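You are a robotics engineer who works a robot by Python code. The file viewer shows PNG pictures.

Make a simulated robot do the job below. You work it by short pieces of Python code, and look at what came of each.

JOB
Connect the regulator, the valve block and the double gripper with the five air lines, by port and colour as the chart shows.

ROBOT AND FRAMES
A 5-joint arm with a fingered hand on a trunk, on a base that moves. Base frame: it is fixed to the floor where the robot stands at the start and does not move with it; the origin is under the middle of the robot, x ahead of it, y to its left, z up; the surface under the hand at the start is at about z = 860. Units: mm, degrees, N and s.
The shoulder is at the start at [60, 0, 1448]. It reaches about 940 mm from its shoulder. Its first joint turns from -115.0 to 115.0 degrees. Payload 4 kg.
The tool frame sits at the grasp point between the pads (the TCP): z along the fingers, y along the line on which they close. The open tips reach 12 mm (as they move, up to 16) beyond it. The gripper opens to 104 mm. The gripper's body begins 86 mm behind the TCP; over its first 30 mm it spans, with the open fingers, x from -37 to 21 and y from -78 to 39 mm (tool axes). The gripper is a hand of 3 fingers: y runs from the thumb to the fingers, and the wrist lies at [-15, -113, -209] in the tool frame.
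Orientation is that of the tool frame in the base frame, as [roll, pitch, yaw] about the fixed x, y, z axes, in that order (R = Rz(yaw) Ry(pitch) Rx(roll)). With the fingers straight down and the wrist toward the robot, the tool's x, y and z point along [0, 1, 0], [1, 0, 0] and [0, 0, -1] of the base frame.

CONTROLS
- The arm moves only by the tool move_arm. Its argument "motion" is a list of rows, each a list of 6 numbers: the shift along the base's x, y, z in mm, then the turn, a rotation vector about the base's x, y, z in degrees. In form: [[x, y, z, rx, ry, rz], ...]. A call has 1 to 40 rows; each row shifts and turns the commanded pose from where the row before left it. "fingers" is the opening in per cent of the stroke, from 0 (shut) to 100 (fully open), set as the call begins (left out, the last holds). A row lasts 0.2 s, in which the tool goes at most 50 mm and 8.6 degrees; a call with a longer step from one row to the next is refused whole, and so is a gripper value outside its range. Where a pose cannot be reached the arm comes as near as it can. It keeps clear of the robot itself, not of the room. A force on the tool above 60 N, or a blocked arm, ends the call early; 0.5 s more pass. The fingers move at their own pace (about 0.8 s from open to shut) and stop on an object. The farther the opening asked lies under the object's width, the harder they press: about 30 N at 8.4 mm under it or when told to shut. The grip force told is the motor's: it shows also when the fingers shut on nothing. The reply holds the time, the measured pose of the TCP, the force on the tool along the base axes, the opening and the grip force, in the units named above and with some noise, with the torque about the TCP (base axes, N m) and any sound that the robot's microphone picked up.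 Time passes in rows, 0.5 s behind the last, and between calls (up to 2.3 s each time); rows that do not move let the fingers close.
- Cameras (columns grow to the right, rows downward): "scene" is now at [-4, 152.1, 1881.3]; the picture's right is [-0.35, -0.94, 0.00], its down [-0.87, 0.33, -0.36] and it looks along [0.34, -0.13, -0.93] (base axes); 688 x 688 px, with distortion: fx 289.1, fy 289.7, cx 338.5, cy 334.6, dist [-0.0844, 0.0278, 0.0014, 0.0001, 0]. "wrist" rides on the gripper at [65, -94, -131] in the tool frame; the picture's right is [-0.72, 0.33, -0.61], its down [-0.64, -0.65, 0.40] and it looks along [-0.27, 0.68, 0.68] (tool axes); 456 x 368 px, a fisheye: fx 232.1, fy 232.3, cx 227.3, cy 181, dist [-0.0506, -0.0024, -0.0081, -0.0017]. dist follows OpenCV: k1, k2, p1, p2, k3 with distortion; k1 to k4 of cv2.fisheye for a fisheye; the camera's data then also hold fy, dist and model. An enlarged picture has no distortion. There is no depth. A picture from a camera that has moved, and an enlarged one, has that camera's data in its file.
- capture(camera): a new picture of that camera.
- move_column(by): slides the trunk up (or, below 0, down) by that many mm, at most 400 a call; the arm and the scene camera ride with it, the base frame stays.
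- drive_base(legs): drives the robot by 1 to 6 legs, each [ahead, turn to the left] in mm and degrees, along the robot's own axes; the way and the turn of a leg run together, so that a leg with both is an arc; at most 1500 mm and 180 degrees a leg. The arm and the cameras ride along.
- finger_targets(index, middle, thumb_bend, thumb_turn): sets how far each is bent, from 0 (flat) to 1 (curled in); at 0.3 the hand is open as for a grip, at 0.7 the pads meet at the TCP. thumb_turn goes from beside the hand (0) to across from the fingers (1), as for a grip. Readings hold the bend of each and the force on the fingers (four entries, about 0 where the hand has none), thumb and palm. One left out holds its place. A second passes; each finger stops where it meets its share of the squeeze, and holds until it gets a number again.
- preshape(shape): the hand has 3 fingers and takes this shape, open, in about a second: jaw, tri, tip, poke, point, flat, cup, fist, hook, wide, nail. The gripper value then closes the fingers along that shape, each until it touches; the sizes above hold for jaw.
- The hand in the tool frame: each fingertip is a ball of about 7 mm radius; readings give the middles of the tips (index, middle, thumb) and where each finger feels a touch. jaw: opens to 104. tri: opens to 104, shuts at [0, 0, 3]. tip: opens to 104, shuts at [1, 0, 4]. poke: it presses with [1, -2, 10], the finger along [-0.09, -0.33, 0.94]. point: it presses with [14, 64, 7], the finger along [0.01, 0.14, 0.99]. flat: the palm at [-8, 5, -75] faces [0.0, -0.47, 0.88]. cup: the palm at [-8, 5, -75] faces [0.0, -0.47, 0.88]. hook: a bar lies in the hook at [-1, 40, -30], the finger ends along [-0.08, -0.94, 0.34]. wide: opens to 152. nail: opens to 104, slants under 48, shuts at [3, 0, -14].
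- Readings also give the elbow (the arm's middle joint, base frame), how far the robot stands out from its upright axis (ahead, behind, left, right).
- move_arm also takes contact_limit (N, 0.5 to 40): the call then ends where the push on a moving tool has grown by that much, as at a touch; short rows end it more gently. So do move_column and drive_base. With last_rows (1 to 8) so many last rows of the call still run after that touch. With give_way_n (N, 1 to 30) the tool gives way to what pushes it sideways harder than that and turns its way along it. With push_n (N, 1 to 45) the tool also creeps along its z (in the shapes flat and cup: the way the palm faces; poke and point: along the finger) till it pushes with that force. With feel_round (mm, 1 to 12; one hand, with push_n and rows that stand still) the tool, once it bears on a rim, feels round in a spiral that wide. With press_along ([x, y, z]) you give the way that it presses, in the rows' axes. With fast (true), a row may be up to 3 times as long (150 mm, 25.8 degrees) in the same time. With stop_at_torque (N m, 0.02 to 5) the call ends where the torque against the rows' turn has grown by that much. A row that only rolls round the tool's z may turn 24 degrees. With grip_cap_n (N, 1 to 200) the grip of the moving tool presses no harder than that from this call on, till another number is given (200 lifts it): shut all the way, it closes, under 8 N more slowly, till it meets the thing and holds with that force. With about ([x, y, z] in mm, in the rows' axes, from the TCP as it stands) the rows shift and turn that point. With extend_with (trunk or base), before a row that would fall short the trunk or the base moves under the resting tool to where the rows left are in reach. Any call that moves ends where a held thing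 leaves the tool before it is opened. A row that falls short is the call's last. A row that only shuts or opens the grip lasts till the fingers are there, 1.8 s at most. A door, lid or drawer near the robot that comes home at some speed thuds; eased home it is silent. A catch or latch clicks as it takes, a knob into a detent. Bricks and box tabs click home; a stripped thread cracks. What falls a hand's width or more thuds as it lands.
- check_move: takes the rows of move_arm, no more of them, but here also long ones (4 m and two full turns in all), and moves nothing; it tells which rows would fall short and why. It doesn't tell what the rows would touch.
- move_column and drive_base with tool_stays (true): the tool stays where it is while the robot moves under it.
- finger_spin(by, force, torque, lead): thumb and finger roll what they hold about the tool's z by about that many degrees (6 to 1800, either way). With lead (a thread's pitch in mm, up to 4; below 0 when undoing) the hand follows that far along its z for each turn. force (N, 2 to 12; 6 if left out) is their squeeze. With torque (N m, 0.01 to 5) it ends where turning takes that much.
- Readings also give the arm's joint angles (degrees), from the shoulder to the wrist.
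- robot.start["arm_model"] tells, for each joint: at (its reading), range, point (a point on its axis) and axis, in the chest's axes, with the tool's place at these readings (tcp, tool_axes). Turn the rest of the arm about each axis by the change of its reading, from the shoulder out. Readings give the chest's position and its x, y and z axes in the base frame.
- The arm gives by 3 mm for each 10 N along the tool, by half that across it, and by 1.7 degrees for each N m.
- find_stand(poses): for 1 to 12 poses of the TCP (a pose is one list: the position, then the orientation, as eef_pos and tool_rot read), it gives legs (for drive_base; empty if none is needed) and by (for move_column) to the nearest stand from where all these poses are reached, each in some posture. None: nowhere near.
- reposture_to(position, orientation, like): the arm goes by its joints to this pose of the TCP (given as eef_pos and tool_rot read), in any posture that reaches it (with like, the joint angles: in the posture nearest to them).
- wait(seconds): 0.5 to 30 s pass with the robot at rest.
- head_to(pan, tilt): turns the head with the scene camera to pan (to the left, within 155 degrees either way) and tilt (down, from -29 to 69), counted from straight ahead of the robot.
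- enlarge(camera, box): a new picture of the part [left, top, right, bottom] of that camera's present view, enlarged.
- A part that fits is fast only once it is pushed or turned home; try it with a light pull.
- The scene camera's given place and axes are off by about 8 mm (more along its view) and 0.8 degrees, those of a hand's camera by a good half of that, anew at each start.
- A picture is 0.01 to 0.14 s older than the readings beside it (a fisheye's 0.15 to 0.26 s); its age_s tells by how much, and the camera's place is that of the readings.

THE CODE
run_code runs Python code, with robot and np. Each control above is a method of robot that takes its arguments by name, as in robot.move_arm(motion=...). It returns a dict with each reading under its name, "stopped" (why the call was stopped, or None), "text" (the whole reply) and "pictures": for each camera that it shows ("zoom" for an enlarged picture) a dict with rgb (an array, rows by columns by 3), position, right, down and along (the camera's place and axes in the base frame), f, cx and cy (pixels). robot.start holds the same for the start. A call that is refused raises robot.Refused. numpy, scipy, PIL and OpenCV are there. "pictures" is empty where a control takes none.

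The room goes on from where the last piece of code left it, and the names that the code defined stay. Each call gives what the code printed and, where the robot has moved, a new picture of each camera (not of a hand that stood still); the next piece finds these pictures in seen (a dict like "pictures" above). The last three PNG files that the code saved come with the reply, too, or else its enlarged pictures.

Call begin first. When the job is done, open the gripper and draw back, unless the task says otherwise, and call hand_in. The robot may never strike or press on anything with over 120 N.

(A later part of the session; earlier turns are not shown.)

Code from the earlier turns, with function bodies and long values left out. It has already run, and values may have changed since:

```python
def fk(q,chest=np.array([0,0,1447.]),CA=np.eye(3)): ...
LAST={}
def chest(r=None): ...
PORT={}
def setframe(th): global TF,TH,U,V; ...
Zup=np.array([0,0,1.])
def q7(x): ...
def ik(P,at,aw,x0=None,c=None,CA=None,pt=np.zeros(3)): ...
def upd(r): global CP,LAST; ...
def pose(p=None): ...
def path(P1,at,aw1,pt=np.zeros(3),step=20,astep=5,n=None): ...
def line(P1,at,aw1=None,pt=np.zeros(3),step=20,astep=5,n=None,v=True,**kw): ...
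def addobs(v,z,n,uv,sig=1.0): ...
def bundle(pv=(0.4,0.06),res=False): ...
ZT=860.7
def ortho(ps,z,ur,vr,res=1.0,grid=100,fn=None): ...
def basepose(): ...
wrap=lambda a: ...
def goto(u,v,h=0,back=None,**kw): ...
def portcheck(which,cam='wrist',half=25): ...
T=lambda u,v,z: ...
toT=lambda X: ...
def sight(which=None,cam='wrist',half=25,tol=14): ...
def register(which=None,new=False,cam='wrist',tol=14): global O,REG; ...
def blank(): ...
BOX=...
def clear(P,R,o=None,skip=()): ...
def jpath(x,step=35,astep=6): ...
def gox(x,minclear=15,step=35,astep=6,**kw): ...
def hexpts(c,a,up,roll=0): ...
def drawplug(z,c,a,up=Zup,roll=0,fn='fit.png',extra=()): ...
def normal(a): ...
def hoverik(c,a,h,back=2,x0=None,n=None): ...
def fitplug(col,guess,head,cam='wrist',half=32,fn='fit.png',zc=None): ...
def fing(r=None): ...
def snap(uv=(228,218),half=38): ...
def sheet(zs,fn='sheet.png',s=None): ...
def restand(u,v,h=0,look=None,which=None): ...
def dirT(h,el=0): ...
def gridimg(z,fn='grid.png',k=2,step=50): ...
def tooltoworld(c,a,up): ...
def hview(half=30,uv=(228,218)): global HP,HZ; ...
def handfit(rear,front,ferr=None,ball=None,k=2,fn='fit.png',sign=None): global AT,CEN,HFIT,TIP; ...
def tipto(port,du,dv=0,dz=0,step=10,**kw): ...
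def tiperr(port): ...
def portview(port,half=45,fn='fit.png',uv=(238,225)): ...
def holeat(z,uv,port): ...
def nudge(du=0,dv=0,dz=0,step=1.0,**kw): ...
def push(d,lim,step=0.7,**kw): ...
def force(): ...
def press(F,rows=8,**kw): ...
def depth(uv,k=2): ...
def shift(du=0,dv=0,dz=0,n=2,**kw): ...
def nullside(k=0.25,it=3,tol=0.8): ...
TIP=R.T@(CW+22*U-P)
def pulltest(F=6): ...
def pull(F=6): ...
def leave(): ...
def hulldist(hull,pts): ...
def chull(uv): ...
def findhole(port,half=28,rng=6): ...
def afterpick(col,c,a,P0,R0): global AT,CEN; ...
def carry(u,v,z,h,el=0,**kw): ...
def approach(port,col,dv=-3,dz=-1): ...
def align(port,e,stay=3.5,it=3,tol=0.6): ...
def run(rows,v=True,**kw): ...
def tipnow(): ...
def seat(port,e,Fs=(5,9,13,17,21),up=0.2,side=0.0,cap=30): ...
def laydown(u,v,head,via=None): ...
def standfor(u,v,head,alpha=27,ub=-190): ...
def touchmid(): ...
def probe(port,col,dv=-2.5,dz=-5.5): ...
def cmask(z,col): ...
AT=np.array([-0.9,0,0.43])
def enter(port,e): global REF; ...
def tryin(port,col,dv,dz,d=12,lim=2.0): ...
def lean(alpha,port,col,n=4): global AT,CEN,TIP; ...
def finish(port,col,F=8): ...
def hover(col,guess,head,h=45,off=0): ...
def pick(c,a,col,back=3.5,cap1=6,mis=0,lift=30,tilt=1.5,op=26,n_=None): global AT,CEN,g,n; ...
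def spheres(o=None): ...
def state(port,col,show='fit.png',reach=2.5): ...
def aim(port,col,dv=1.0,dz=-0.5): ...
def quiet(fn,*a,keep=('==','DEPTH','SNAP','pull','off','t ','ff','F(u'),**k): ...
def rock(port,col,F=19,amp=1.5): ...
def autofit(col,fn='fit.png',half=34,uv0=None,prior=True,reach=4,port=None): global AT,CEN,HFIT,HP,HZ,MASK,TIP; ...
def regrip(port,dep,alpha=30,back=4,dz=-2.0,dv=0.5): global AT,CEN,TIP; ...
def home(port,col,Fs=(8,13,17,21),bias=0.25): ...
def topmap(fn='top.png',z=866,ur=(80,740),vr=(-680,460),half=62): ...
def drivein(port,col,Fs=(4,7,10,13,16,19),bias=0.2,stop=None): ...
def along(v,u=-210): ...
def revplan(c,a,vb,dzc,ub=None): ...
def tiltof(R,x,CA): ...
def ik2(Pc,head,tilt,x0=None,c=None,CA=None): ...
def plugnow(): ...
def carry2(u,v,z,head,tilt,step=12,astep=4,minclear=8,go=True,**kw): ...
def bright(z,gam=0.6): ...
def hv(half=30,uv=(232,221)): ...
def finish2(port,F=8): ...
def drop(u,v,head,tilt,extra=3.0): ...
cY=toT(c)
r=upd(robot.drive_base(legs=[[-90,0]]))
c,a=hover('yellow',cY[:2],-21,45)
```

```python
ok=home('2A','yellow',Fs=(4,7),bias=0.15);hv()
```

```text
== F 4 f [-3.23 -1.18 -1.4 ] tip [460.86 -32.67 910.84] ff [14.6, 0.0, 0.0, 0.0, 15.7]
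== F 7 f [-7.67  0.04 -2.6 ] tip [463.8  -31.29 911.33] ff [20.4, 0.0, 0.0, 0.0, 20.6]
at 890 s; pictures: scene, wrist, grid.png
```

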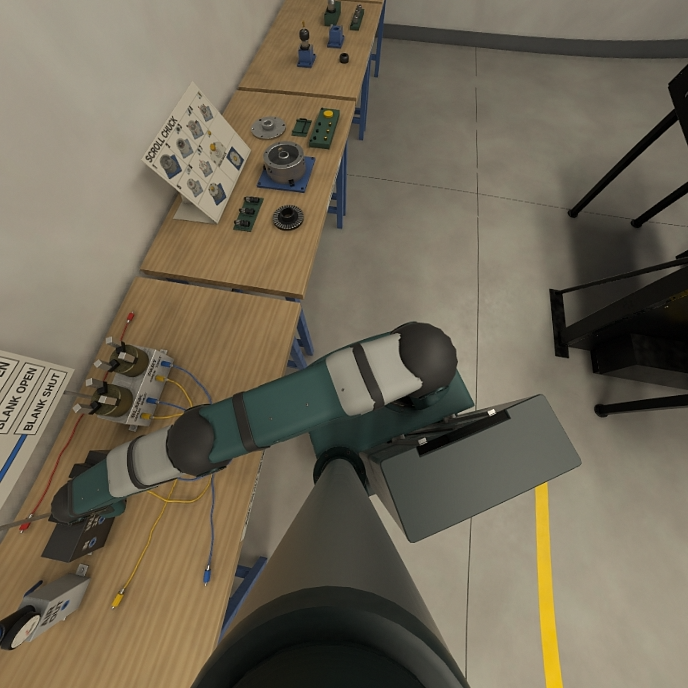

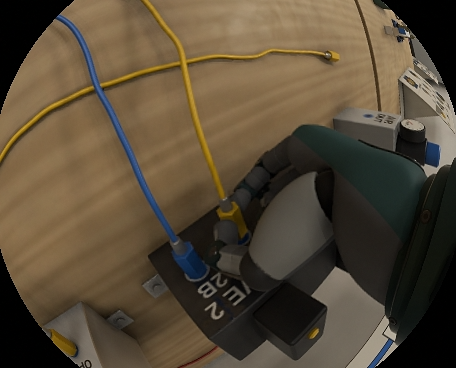

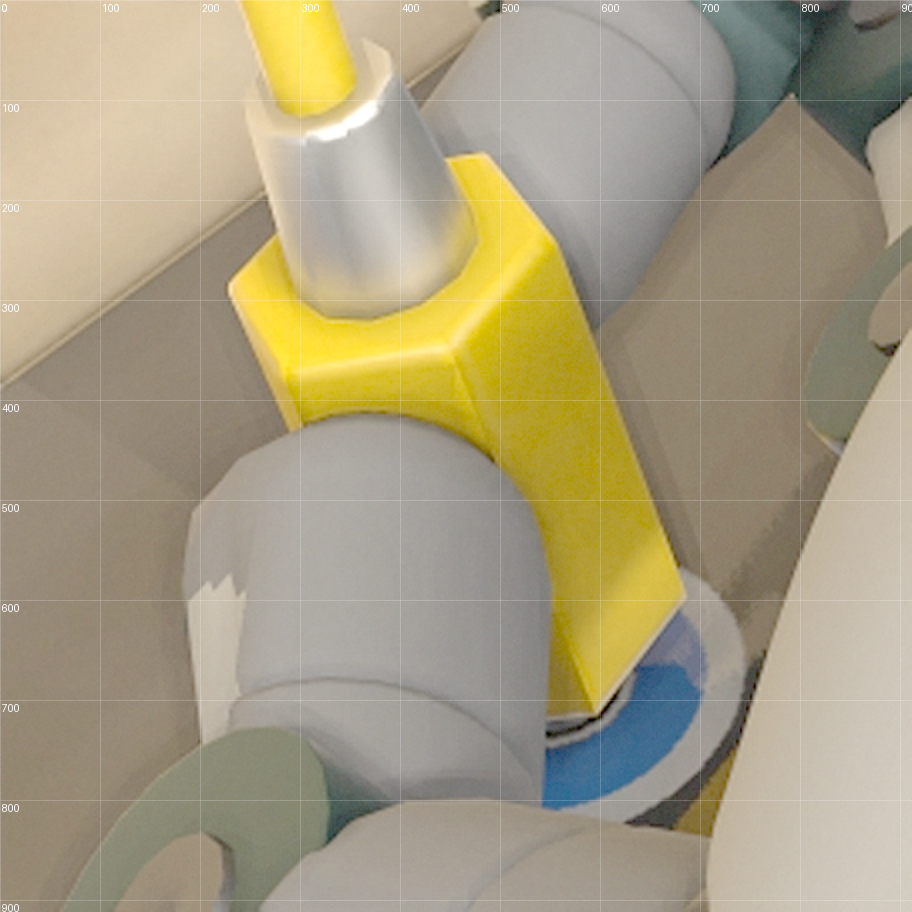

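```python
ok=home('2A','yellow',Fs=(10,13,16,19),bias=0.15);hv()
if ok: finish2('2A')
```

```text
== F 10 f [-10.97  -0.3   -3.  ] tip [464.39 -33.23 910.86] ff [26.0, 0.0, 0.0, 0.0, 27.0]
== F 13 f [-12.83   0.11  -2.5 ] tip [465.43 -32.71 909.83] ff [26.5, 0.1, 0.1, 0.1, 27.4]
t 894.5 T [455.07 -36.13 899.92] F [-16.29   0.75  -5.3 ] open 7.4 grip 30.0  heard: snap
== F 16 f [-16.29   0.75  -5.3 ] tip [470.83 -32.93 910.71] ff [27.1, 0.1, 0.0, 0.0, 27.5]
SNAP
F(u,v,z) [-2.23  0.6  -4.96] ff [25.5, 0.1, 0.0, 0.1, 28.4, 0.2]
F(u,v,z) [-4.84 -0.82 -3.25] ff [27.7, 0.0, 0.0, 0.0, 28.5, 0.1]
F(u,v,z) [-3.34 -0.85 -1.81] ff [27.0, 0.0, 0.1, 0.0, 28.9, 0.0]
pull [ 8.01 -1.79 -0.1 ] [23.3, 0.1, 0.0, 0.1, 29.3] moved [-2.15  0.02  0.15]
F(u,v,z) [0.21 0.24 0.36] ff [0.0, 0.0, 0.0, 0.0, 0.1, 0.0]
at 909 s; pictures: scene, wrist, grid.png, fit.png
```

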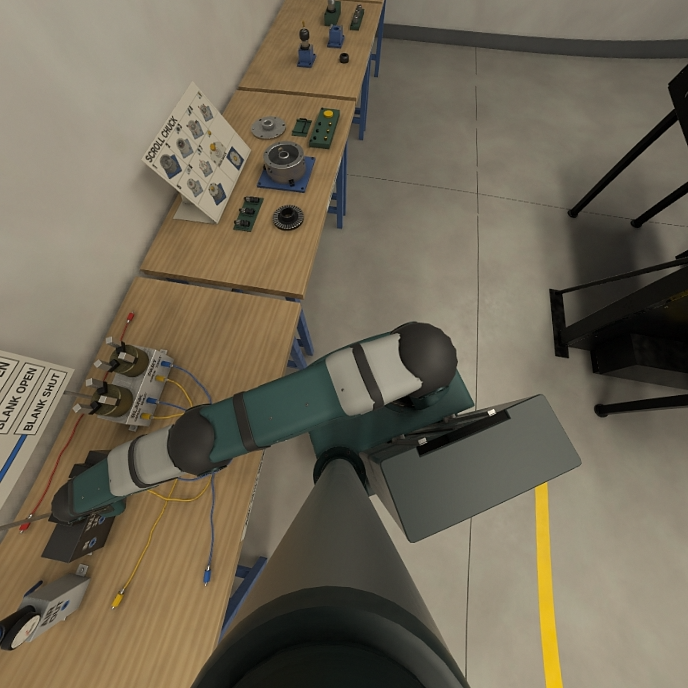

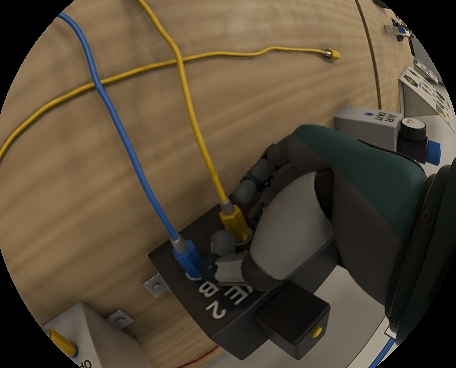

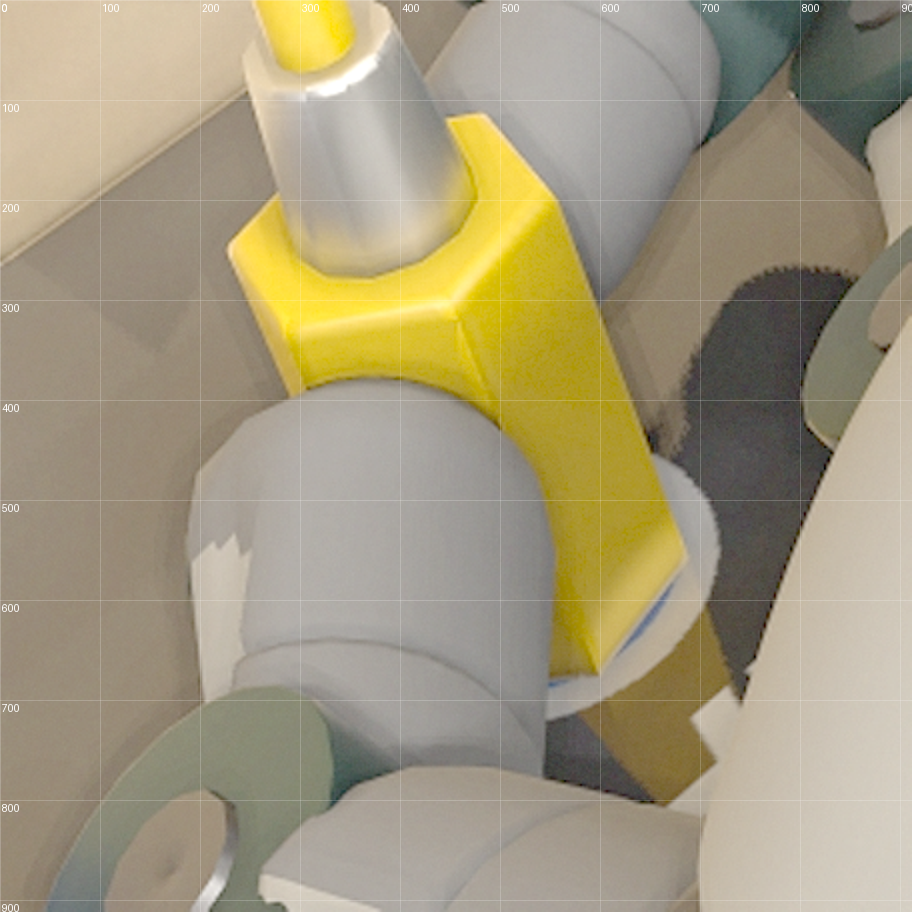

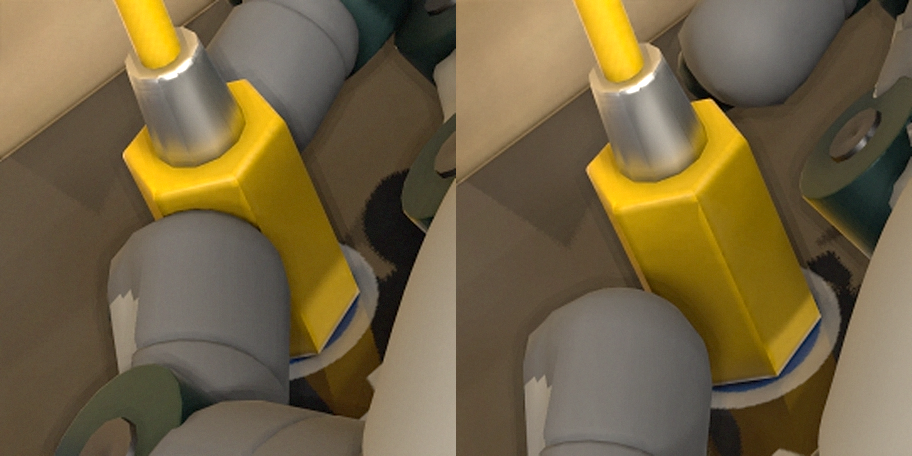

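```python
leave();BOX['p2A']=(422,457,-41,-25,903,919)
P,R=pose();line(P-60*U+20*Zup,AT,None,step=20,v=False)
r=upd(robot.move_column(by=60))
gox([-85,52,118,-35,0],v=False)
r=upd(robot.drive_base(legs=[[0,-33]]));print(np.round(basepose(),1))
along(250,-205)
gox([-55,56,108,-30,0],v=False);upd(robot.wait(seconds=.5))
register(['AIR','IN','1A','1B'],new=True,tol=22);print(np.round(basepose(),1))
topmap()
```

```text
t 912.2 T [384.01 -19.16 999.68] F [-0.23  0.68 -0.8 ] open 27.8 grip 0.0 
[-227.2 -337.2  -92.4]
base [-200.2  248.7  -93.1] 
before [('1B', [1.1, 0.8])]
shift [0.64 1.57 0.  ] res [0.]
[-199.5  248.5  -93.1]
at 927 s; pictures: scene, wrist, top.png
```

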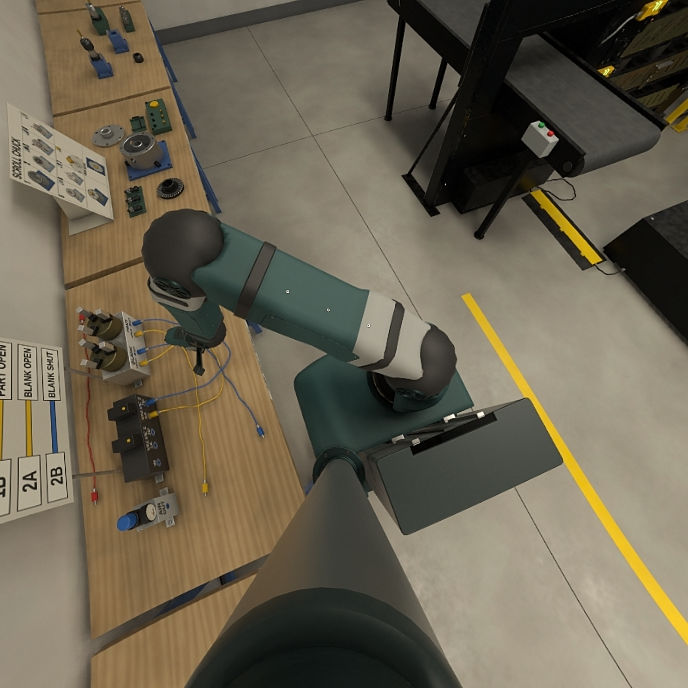

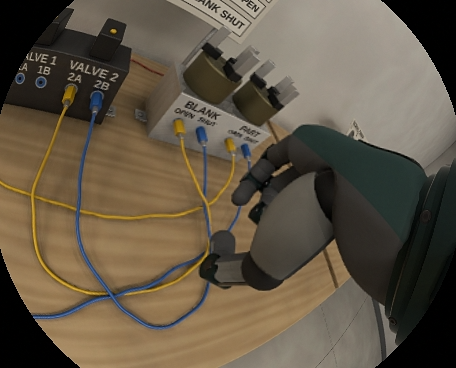

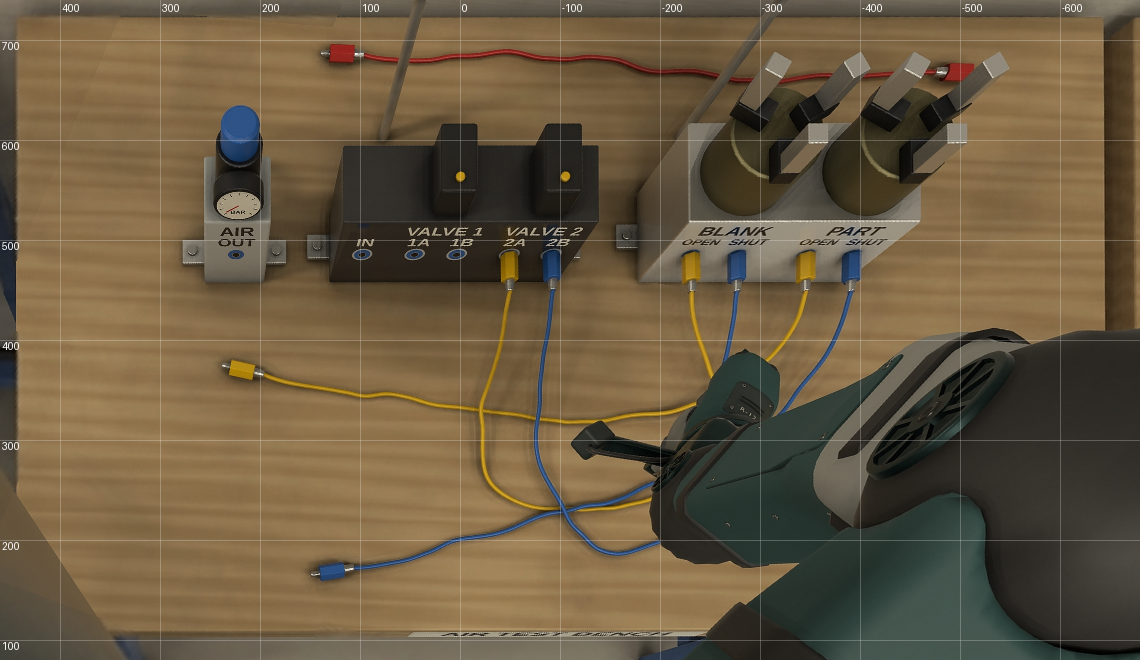

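```python
gox([-78,56,114,-35,0],v=False);upd(robot.wait(seconds=.5))
register(['AIR','IN','1A','1B'],new=True,tol=22);print(np.round(basepose(),1))
c,a=hover('yellow',(370,219),78,40,off=14)
```

```text
before [('AIR', [1.6, -3.2]), ('IN', [0.6, -2.8]), ('1A', [0.3, -2.6]), ('1B', [0.0, -2.4])]
shift [-3.4   0.44  0.21] res [0.96 0.18 0.3  0.48]
[-195.8  249.7  -93.3]
yellow u,v,head [369.5  217.89  83.12] rms 1.21
alpha 5.7 clear (26.5, 'knob', 5)
at 933 s; pictures: scene, wrist, fit.png
```

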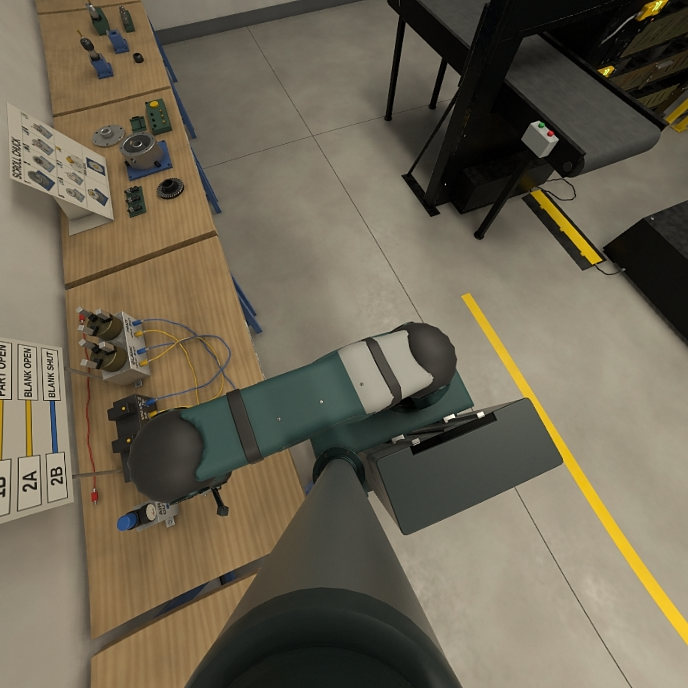

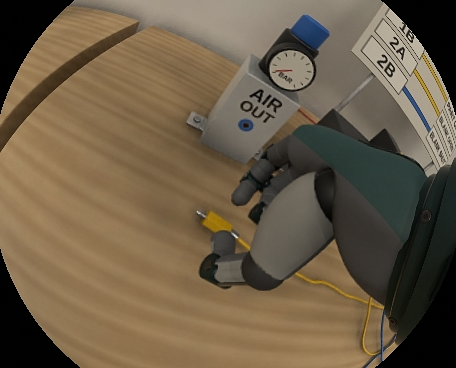

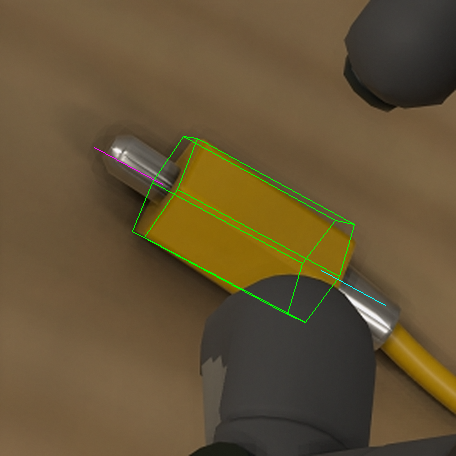

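```python
a=dirT(78);c=T(369.8,216.8,ZT+7)
ok=pick(c,a,'yellow',back=2.5,tilt=1)
print(plugnow())
if ok:
    carry2(290,200,ZT+50,95,25)
    carry2(205,160,ZT+60,95,10)
    carry2(205,135,ZT+55,50,5);fing()
    carry2(260,150,ZT+45,5,0);fing()
    print(plugnow());topmap()
```

```text
ff [0.0, 0.0, 0.0, 0.0, 2.2, 0.0] tips [[1.2, 21.0, -13.6], [-8.3, -3.0, -47.0], [2.2, -21.2, -14.9]] touch [None, None, [-1.6, -24.7, -7.6]] bend [0.71, 0.93, 0.5, 1.0]
err [0.9  0.26 0.47] axis [ 0.99 -0.    0.17]
   ff [8.0, 0.0, 0.0, 0.0, 8.0, 0.0] tips [[3.4, 12.1, -13.0], [-7.9, -2.6, -58.1], [2.7, -14.1, -15.4]] touch [[3.1, 7.3, -13.3], None, [3.1, -9.3, -13.4]] bend [0.74, 1.0, 0.5, 1.0]
   ff [6.0, 0.0, 0.1, 0.1, 5.3, 0.0] tips [[3.4, 12.1, -13.0], [-7.9, -2.6, -58.1], [3.9, -14.0, -14.3]] touch [[4.4, 7.3, -13.8], None, [3.4, -8.9, -12.6]] bend [0.74, 1.0, 0.5, 1.0]
fit c [  5.83  -1.8  -13.92] a [ 0.99 -0.    0.14] alpha 8.2 cost 3.5 223 world [0.21 0.98 0.02] pinch 14.2
(array([370.72, 218.61, 896.02]), np.float64(78.12604714313433), np.float64(1.3707153425046608), np.float64(39.09473936155043))
x [-92.4  63.5 105.7 -14.2  -4.4] el -9.8 clear (28.8, 'table', 2) open (38.4, 'table', 0)
x [-86.8  59.  112.7  -1.7  -7.7] el -8.5 clear (42.4, 'table', 0) open (43.1, 'table', 3)
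x [-81.   60.1 111.7   3.2  32.5] el -4.1 clear (38.8, 'table', 3) open (34.2, 'table', 3)
   ff [5.8, 0.0, 0.1, 0.0, 5.7, 0.0] tips [[3.5, 11.6, -13.6], [-8.4, -1.6, -58.6], [3.0, -13.0, -15.9]] touch [[3.3, 7.0, -15.7], None, [2.8, -8.3, -13.6]] bend [0.74, 1.0, 0.5, 1.0]
x [-84.5  64.  101.9  14.1  81.4] el -6.4 clear (26.4, 'table', 3) open (21.4, 'table', 3)
   ff [5.8, 0.0, 0.1, 0.0, 5.6, 0.1] tips [[3.5, 11.6, -13.6], [-8.4, -1.6, -58.6], [3.0, -13.0, -15.9]] touch [[3.0, 7.0, -15.6], None, [3.3, -7.9, -14.2]] bend [0.74, 1.0, 0.5, 1.0]
(array([260.88, 152.97, 905.63]), np.float64(4.762889576485585), np.float64(-6.602028724555179), np.float64(-0.23249613105995395))
at 952 s; pictures: scene, wrist, fit2.png, top.png
```

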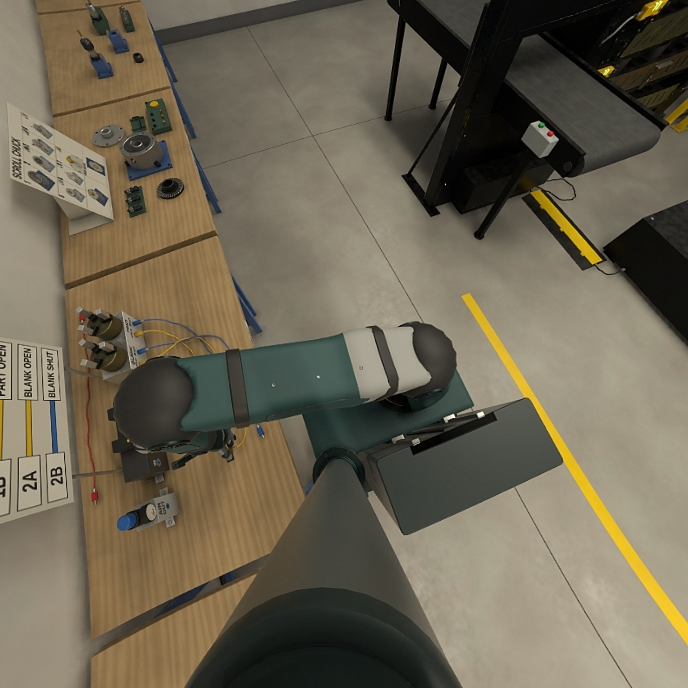

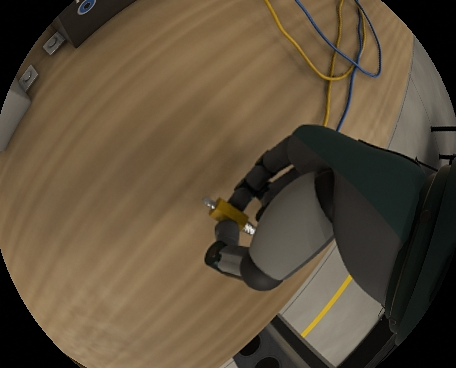

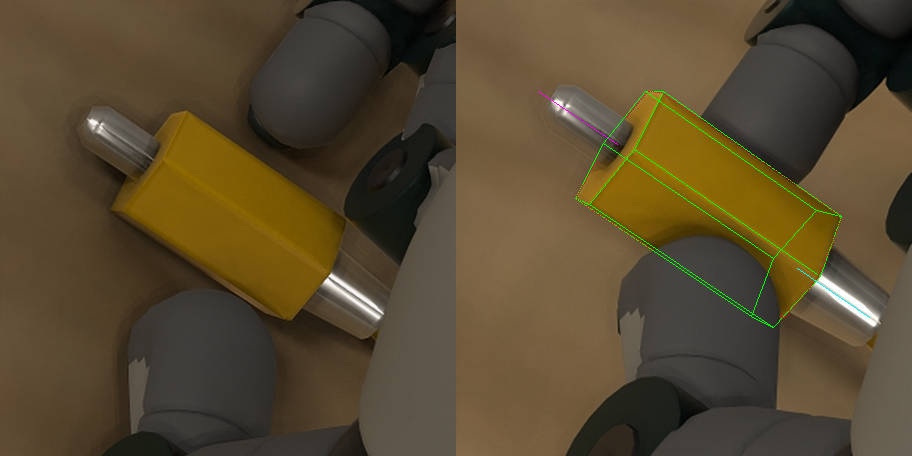

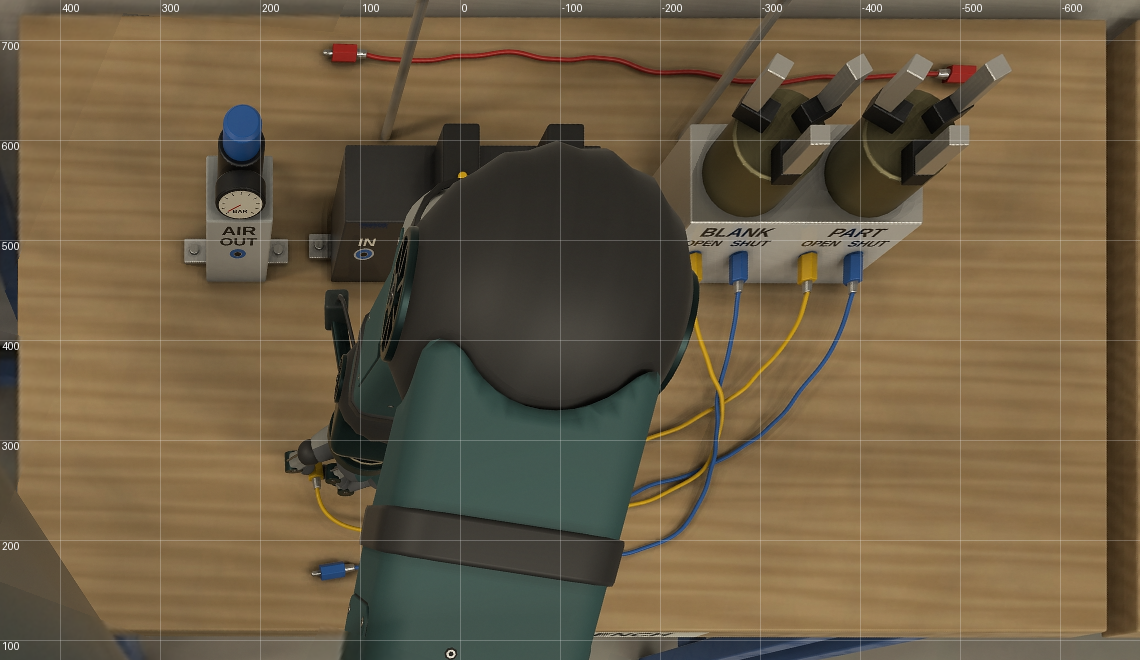

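```python
carry2(298,135,ZT+36,-30,-5)
carry2(325,90,ZT+34,-55,-10)
carry2(335,65,ZT+32,-62,-14)
upd(robot.wait(seconds=.5));autofit('yellow',fn='fit2.png');print(plugnow())
drop(337,60,-62,-14,extra=2)
run([[0,0,10,0,0,0]]*2,v=False);upd(robot.wait(seconds=.5))
c,a=fitplug('yellow',(340,68),-45,half=45)
topmap()
```

```text
x [-85.3  68.1  91.3  25.6 116.8] el -11.0 clear (18.7, 'table', 3) open (14.0, 'table', 3)
x [-82.2  72.7  78.6  38.7 137.8] el -13.7 clear (18.2, 'table', 3) open (15.6, 'table', 3)
x [-80.1  76.6  69.2  48.1 141.9] el -15.8 clear (19.7, 'table', 3) open (16.1, 'table', 3)
fit c [  5.08  -1.25 -14.55] a [ 0.99 -0.07  0.13] alpha 7.7 cost 6.6 206 world [ 0.51 -0.83 -0.23] pinch 14.7
(array([333.39,  68.31, 892.85]), np.float64(-58.58561103571275), np.float64(-13.512114081415351), np.float64(-13.92175466270533))
centre height 18.1 (50.5, 'sol1', 18)
x [-79.8  78.2  67.   48.8 145. ] el -13.1 clear (13.6, 'table', 0) open (10.0, 'table', 0)
x [-79.8  79.4  65.9  48.7 145.1] el -13.1 clear (5.6, 'table', 0) open (2.0, 'table', 0)
   ff [5.2, 0.0, 0.0, 0.0, 4.1, 0.0] tips [[3.5, 11.6, -13.6], [-8.4, -1.6, -58.6], [2.6, -13.5, -15.5]] touch [[2.9, 7.1, -15.1], None, [3.3, -8.5, -14.0]] bend [0.74, 1.0, 0.5, 1.0]
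   ff [5.9, 0.1, 0.1, 0.0, 0.0, 0.0] tips [[1.7, 21.3, -12.7], [-7.8, -4.5, -48.3], [3.0, -20.7, -15.0]] touch [[2.1, 39.9, -11.4], None, None] bend [0.71, 0.93, 0.5, 1.0]
yellow u,v,head [361.81 105.62 -14.8 ] rms 1.91
at 966 s; pictures: scene, wrist, fit2.png, fit.png, top.png
```

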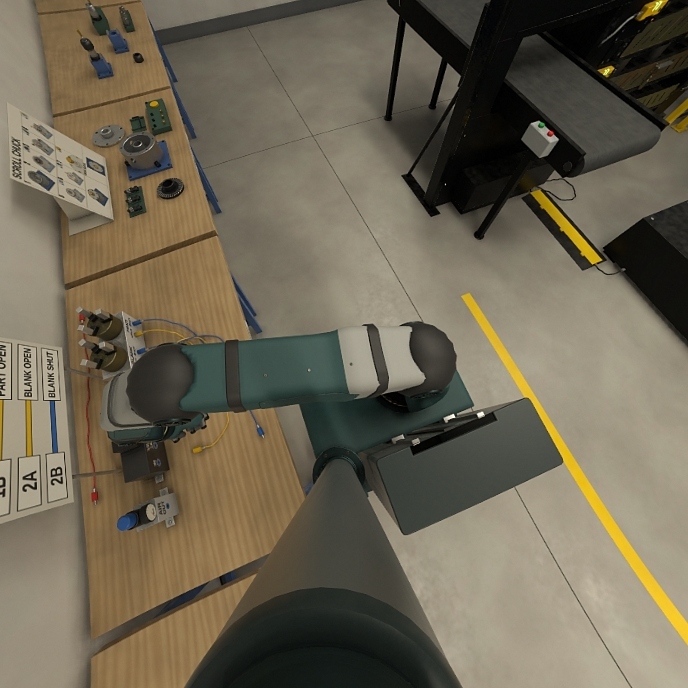

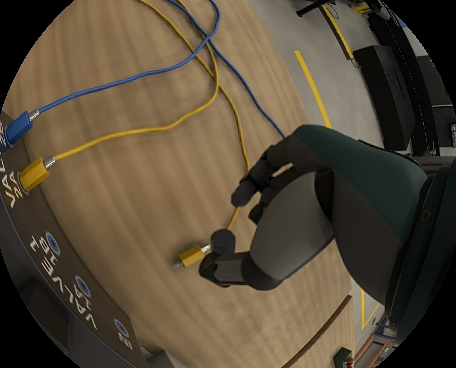

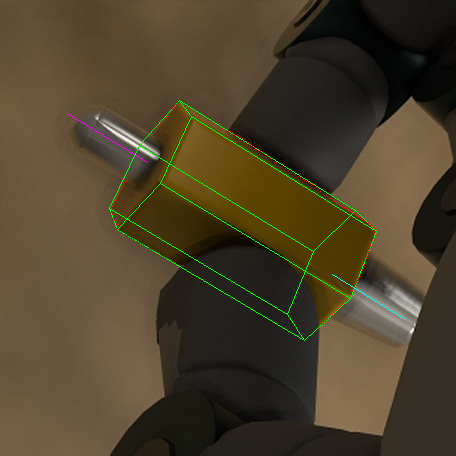

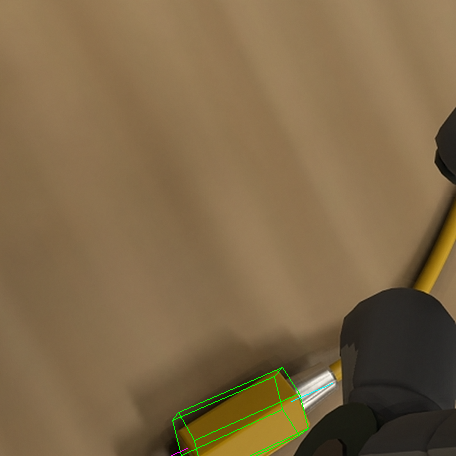

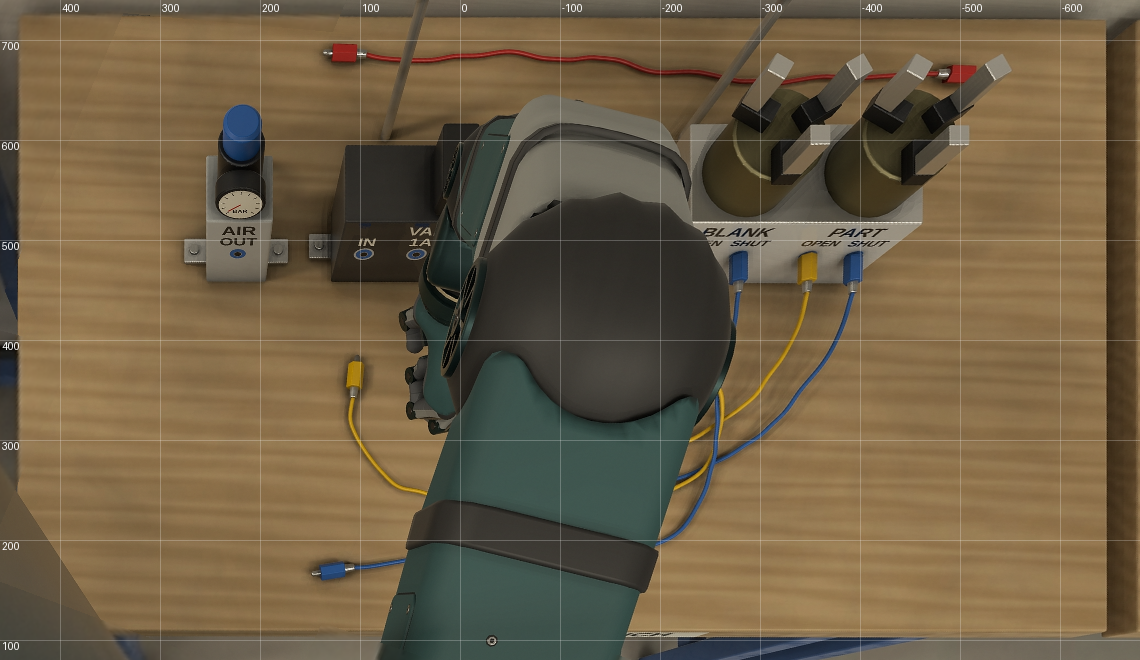

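```python
run([[0,0,12,0,0,0]]*4,v=False)
gox([-85,52,118,-35,0],v=False)
r=upd(robot.drive_base(legs=[[0,5]]))
u0,v0,h0=basepose();want=np.degrees(np.arctan2(-428-v0,-178-u0));print(want,h0)
r=upd(robot.drive_base(legs=[[0,float(want-h0)],[float(np.hypot(-428-v0,-178-u0)),0]]));print(r['stopped'],np.round(basepose(),1))
r=upd(robot.drive_base(legs=[[0,float(-50-basepose()[2])]]));print(r['stopped'],np.round(basepose(),1))
gox([-80,48,112,-35,0],v=False);print(toT(pose()[0]),clear(pose()[0]-60*Zup,pose()[1]))
upd(robot.wait(seconds=.5))
register(['AIR','IN','1A','1B'],new=True,tol=22);print(np.round(basepose(),1));blank()
print([l for l in LAST['text'].split('\n')][-6:])
```

```text
-88.39140084004352 -88.16437137173035
None [-178.5 -426.8  -88.4]
None [-178.  -425.5  -50.2]
[ 378.77 -156.93 1064.15] (68.7, 'jB', 6)
before [('AIR', [-6.3, 0.8]), ('IN', [-5.1, 0.7]), ('1A', [-4.6, 0.6]), ('1B', [-4.4, 0.6])]
shift [ 1.77 -3.87 -0.18] res [0.45 0.09 0.15 0.21]
[-177.2 -423.1  -50. ]
['robot x, y, heading: [-61.2, -461.4, -34.6]', 'stands out: [286.0, 286.0, 649.0, 326.0]', 'chest position: [-59.5, -457.1, 1348.9]', 'chest axes: [[0.8232, -0.5678, 0.0], [0.5678, 0.8232, -0.0003], [0.0001, 0.0002, 1.0]]', 'head pan, tilt: [-20.5, 68.8]', 'stops so far: 1']
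at 982 s; pictures: scene, wrist, blank.png
```

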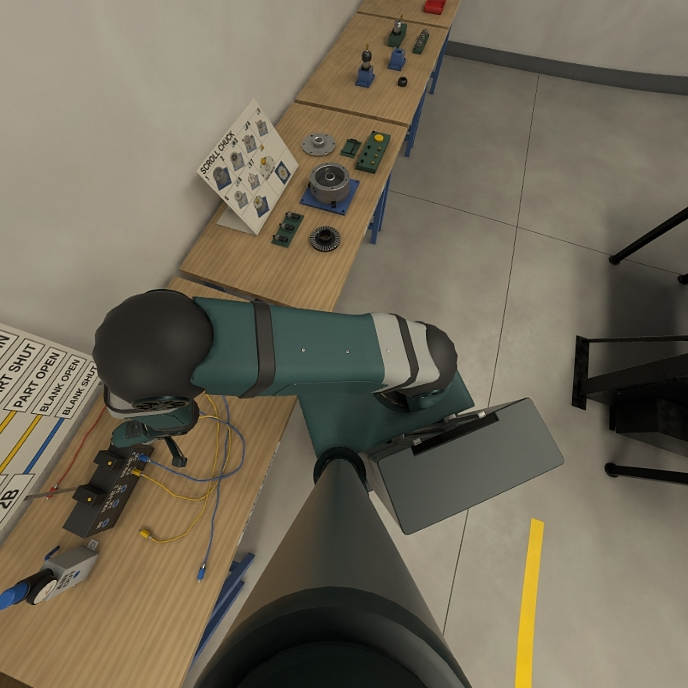

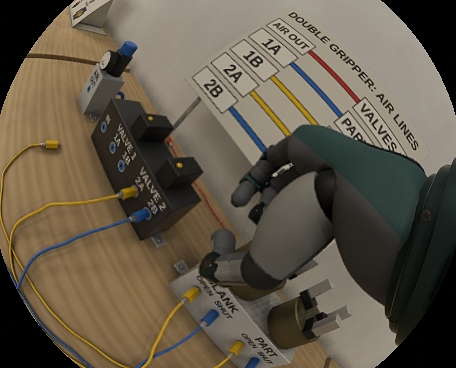

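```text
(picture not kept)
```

```python
gox([-92,46,110,-35,0],v=False);print(toT(pose()[0]),clear(pose()[0]-80*Zup,pose()[1]))
r=upd(robot.move_column(by=-80))
c,a=hover('yellow',(363,106),-7,45)
```

```text
[ 319.25  -35.8  1096.15] (134.5, 'sol2', 6)
yellow u,v,head [361.12 110.3   -3.86] rms 0.51
alpha 33.7 clear (85.0, 'valve', 6)
at 988 s; pictures: scene, wrist, fit.png
```

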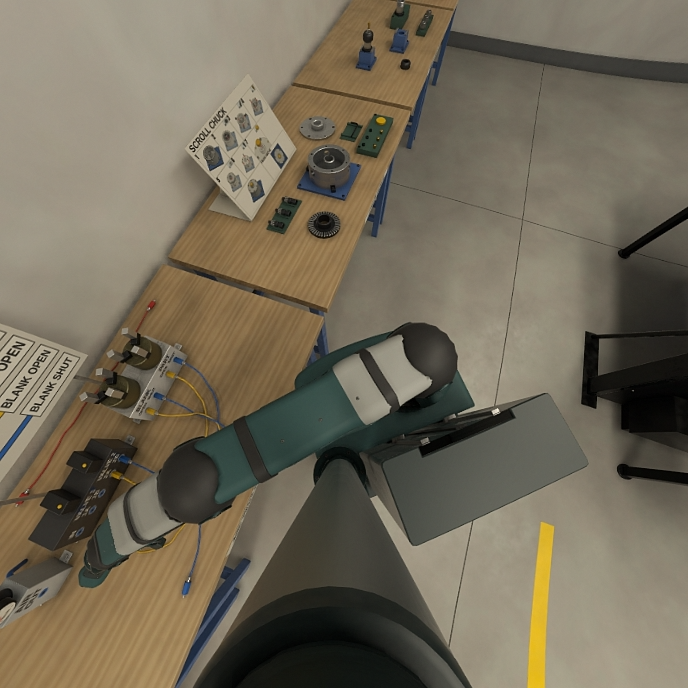

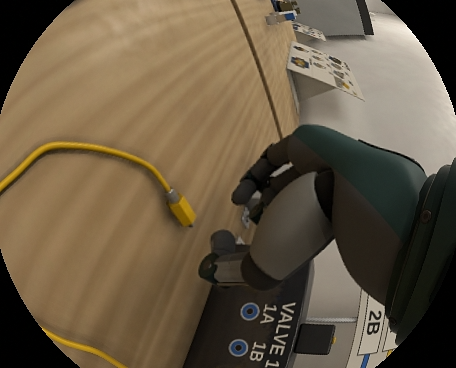

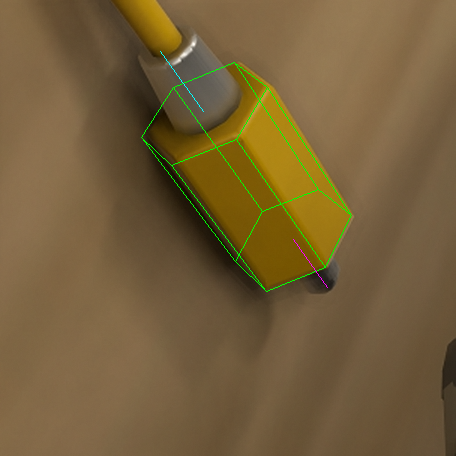

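```python
a=dirT(-7.5)
ok=pick(c,a,'yellow',back=3.5,tilt=1)
x,e=ik(PORT['1B']+9*U,AT,U,pt=TIP);P,R=fk(q7(x),*chest());print('seated q',x,round(e,2),'clear',clear(P,R,10),clear(P,R,10,skip=('valve',)),clear(P,R,26,skip=('valve',)),'y axis',R[:,1]@TF)
```

```text
ff [1.2, 0.1, 0.0, 0.1, 2.6, 0.0] tips [[2.4, 20.7, -14.4], [-7.8, -4.5, -48.3], [2.0, -20.5, -15.3]] touch [[6.1, 16.9, -7.6], None, [8.0, -16.2, -7.2]] bend [0.71, 0.93, 0.5, 1.0]
err [ 0.48 -0.3   0.54] axis [-0.87  0.    0.49]
   ff [7.1, 0.0, 0.1, 0.0, 7.0, 0.0] tips [[3.5, 12.1, -14.2], [-8.4, -2.7, -58.1], [2.6, -14.0, -15.3]] touch [[3.7, 6.8, -12.2], None, [4.0, -8.3, -13.3]] bend [0.74, 1.0, 0.5, 1.0]
   ff [2.8, 0.0, 0.0, 0.0, 2.5, 0.0] tips [[3.5, 12.1, -14.2], [-7.9, -4.0, -54.3], [3.0, -14.4, -15.0]] touch [[4.5, 6.7, -13.3], None, [3.9, -8.7, -13.1]] bend [0.74, 0.98, 0.5, 1.0]
fit c [  0.54  -1.72 -11.46] a [-0.88 -0.03  0.48] alpha 28.5 cost 3.4 155 world [ 0.99 -0.16  0.02] pinch 15.7
seated q [-91.34  87.27  29.81  33.82 -64.21] 0.01 clear (4.0, 'valve', 6) (7.7, 'p2A', 9) (4.5, 'p2A', 9) y axis [-0.03  0.93 -0.36]
at 997 s; pictures: scene, wrist, fit2.png
```

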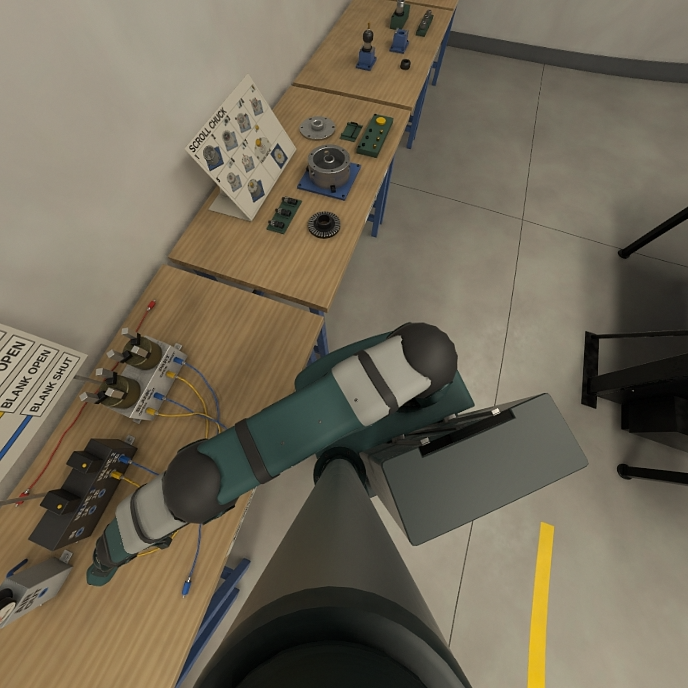

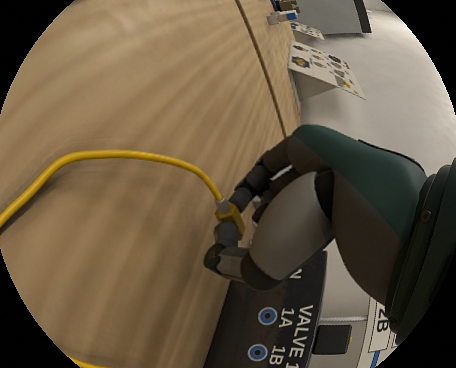

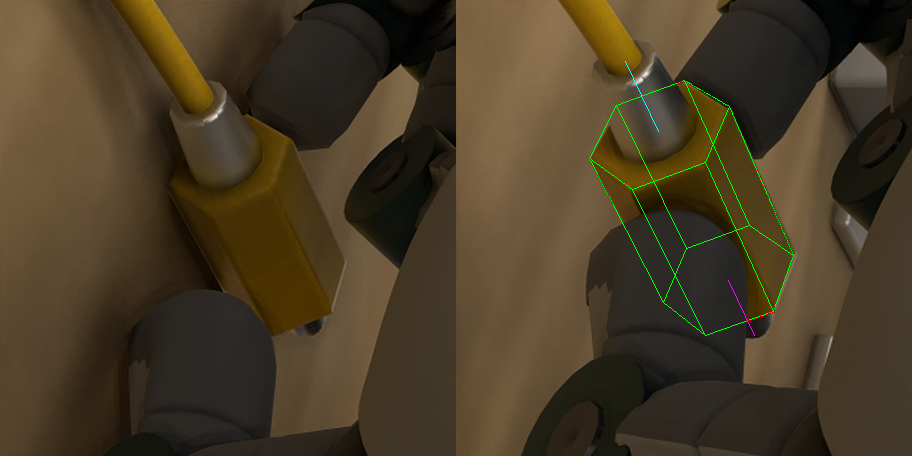

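```python
register(['1A','1B'],new=True,tol=16)
carry(350,80,917,-8);carry(355,25,917,-3);carry(392,20,917,0);upd(robot.wait(seconds=.5));fing()
autofit('yellow',port='1B',fn='fit2.png')
aim('1B','yellow');hv()
```

```text
before [('1A', [3.4, 0.8]), ('1B', [3.6, 0.8])]
shift [ 1.92  4.31 -0.01] res [0.18 0.15]
   ff [2.7, 0.0, 0.1, 0.0, 2.3, 0.0] tips [[3.5, 12.1, -14.2], [-7.9, -4.0, -54.3], [3.0, -14.4, -15.0]] touch [[4.6, 6.4, -13.3], None, [3.0, -9.0, -11.6]] bend [0.74, 0.98, 0.5, 1.0]
fit c [  0.96  -2.21 -12.14] a [-0.88 -0.02  0.47] alpha 27.9 cost 5.6 188 world [1.   0.01 0.01] pinch 14.7
seated q [-91.36  92.21  19.9   39.09 -63.48] 0.01 clear (2.7, 'valve', 6) y axis [-0.02  0.93 -0.36]
fit c [  0.87  -2.15 -12.17] a [-0.9  -0.04  0.44] alpha 26.1 cost 4.5 196 world [ 1.   -0.01  0.04] pinch 14.8
fit c [  0.97  -2.23 -12.15] a [-0.91 -0.04  0.41] alpha 24.4 cost 8.4 185 world [1.   0.02 0.03] pinch 15.2
hole-model [ 1.3 -1.2] score 23.3 hole-tip [ 3.4  -0.51 -0.89]
Traceback (most recent call last):
  File "code149", line 5, in <module>
    aim('1B','yellow');hv()
    ~~~^^^^^^^^^^^^^^^
  File "code90", line 44, in aim
    r=push(12,2.0,step=0.7,v=False);force();return state(port,col)
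  File "code51", line 4, in push
    P,R=pose();rows,xs=path(P+R@TIP+d*U,AT,None,TIP,step=step);r=run(rows,contact_limit=lim,**kw);return r
                       ~~~~^^^^^^^^^^^^^^^^^^^^^^^^^^^^^^^^^^^
  File "code17", line 33, in path
    if e>0.5: raise Exception(f'IK {i}/{n} err {e:.1f} {xi}')
              ^^^^^^^^^^^^^^^^^^^^^^^^^^^^^^^^^^^^^^^^^^^^^^^
Exception: IK 3/18 err 0.6 [-91.97  95.85  12.3   45.63 -63.59]
at 1005 s; pictures: scene, wrist, fit2.png
```

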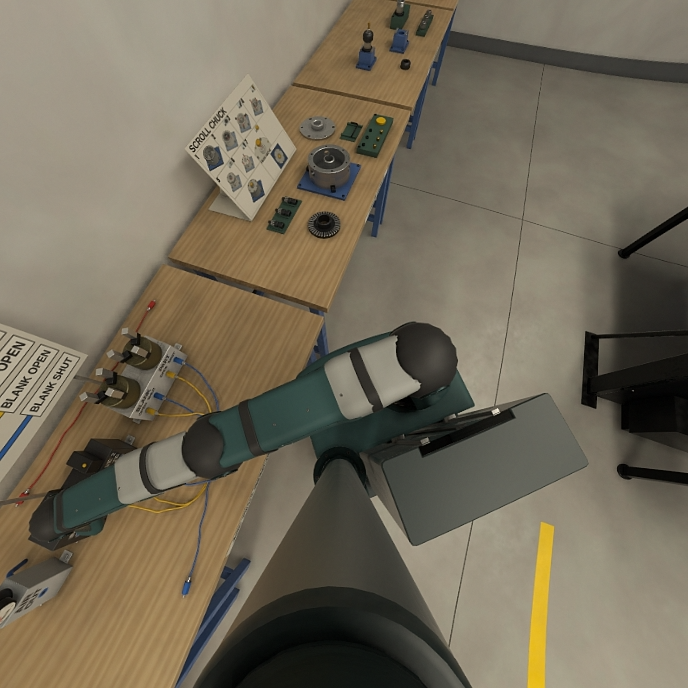

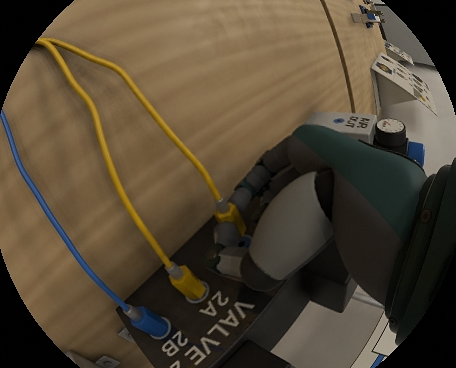

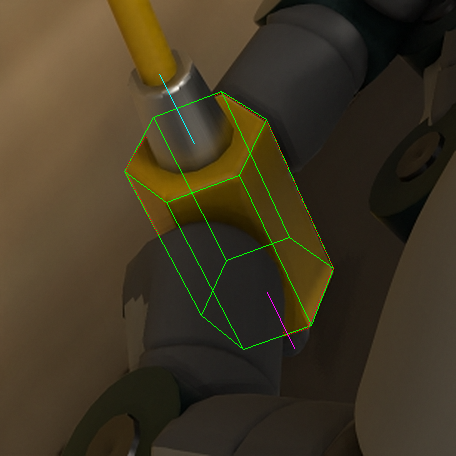

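```python
shift(-35,3,3,n=4,v=False)
r=upd(robot.move_column(by=-50,tool_stays=True));print(r['stopped'],tipnow())
r=upd(robot.drive_base(legs=[[0,30]],tool_stays=True));print(r['stopped'],tipnow(),np.round(basepose(),1),LAST['joint angles']);fing()
upd(robot.wait(seconds=.5));autofit('yellow',port='1B',fn='fit2.png');hv()
```

```text
None [418.82  21.65 912.68]
None [420.7   19.06 913.15] [-180.4 -426.5  -20.2] [-63.5, 66.6, 0.0, 62.7, 0.0, 24.0, -62.1]
   ff [2.4, 0.0, 0.0, 0.0, 2.2, 0.1] tips [[3.5, 12.1, -14.2], [-7.9, -4.0, -54.3], [2.9, -14.7, -16.0]] touch [[4.6, 7.1, -13.3], None, [2.7, -9.0, -12.2]] bend [0.74, 0.98, 0.5, 1.0]
fit c [  0.81  -2.09 -11.92] a [-0.92 -0.05  0.4 ] alpha 23.5 cost 4.0 183 world [1.   0.01 0.05] pinch 14.7
at 1014 s; pictures: scene, wrist, fit2.png, grid.png
```

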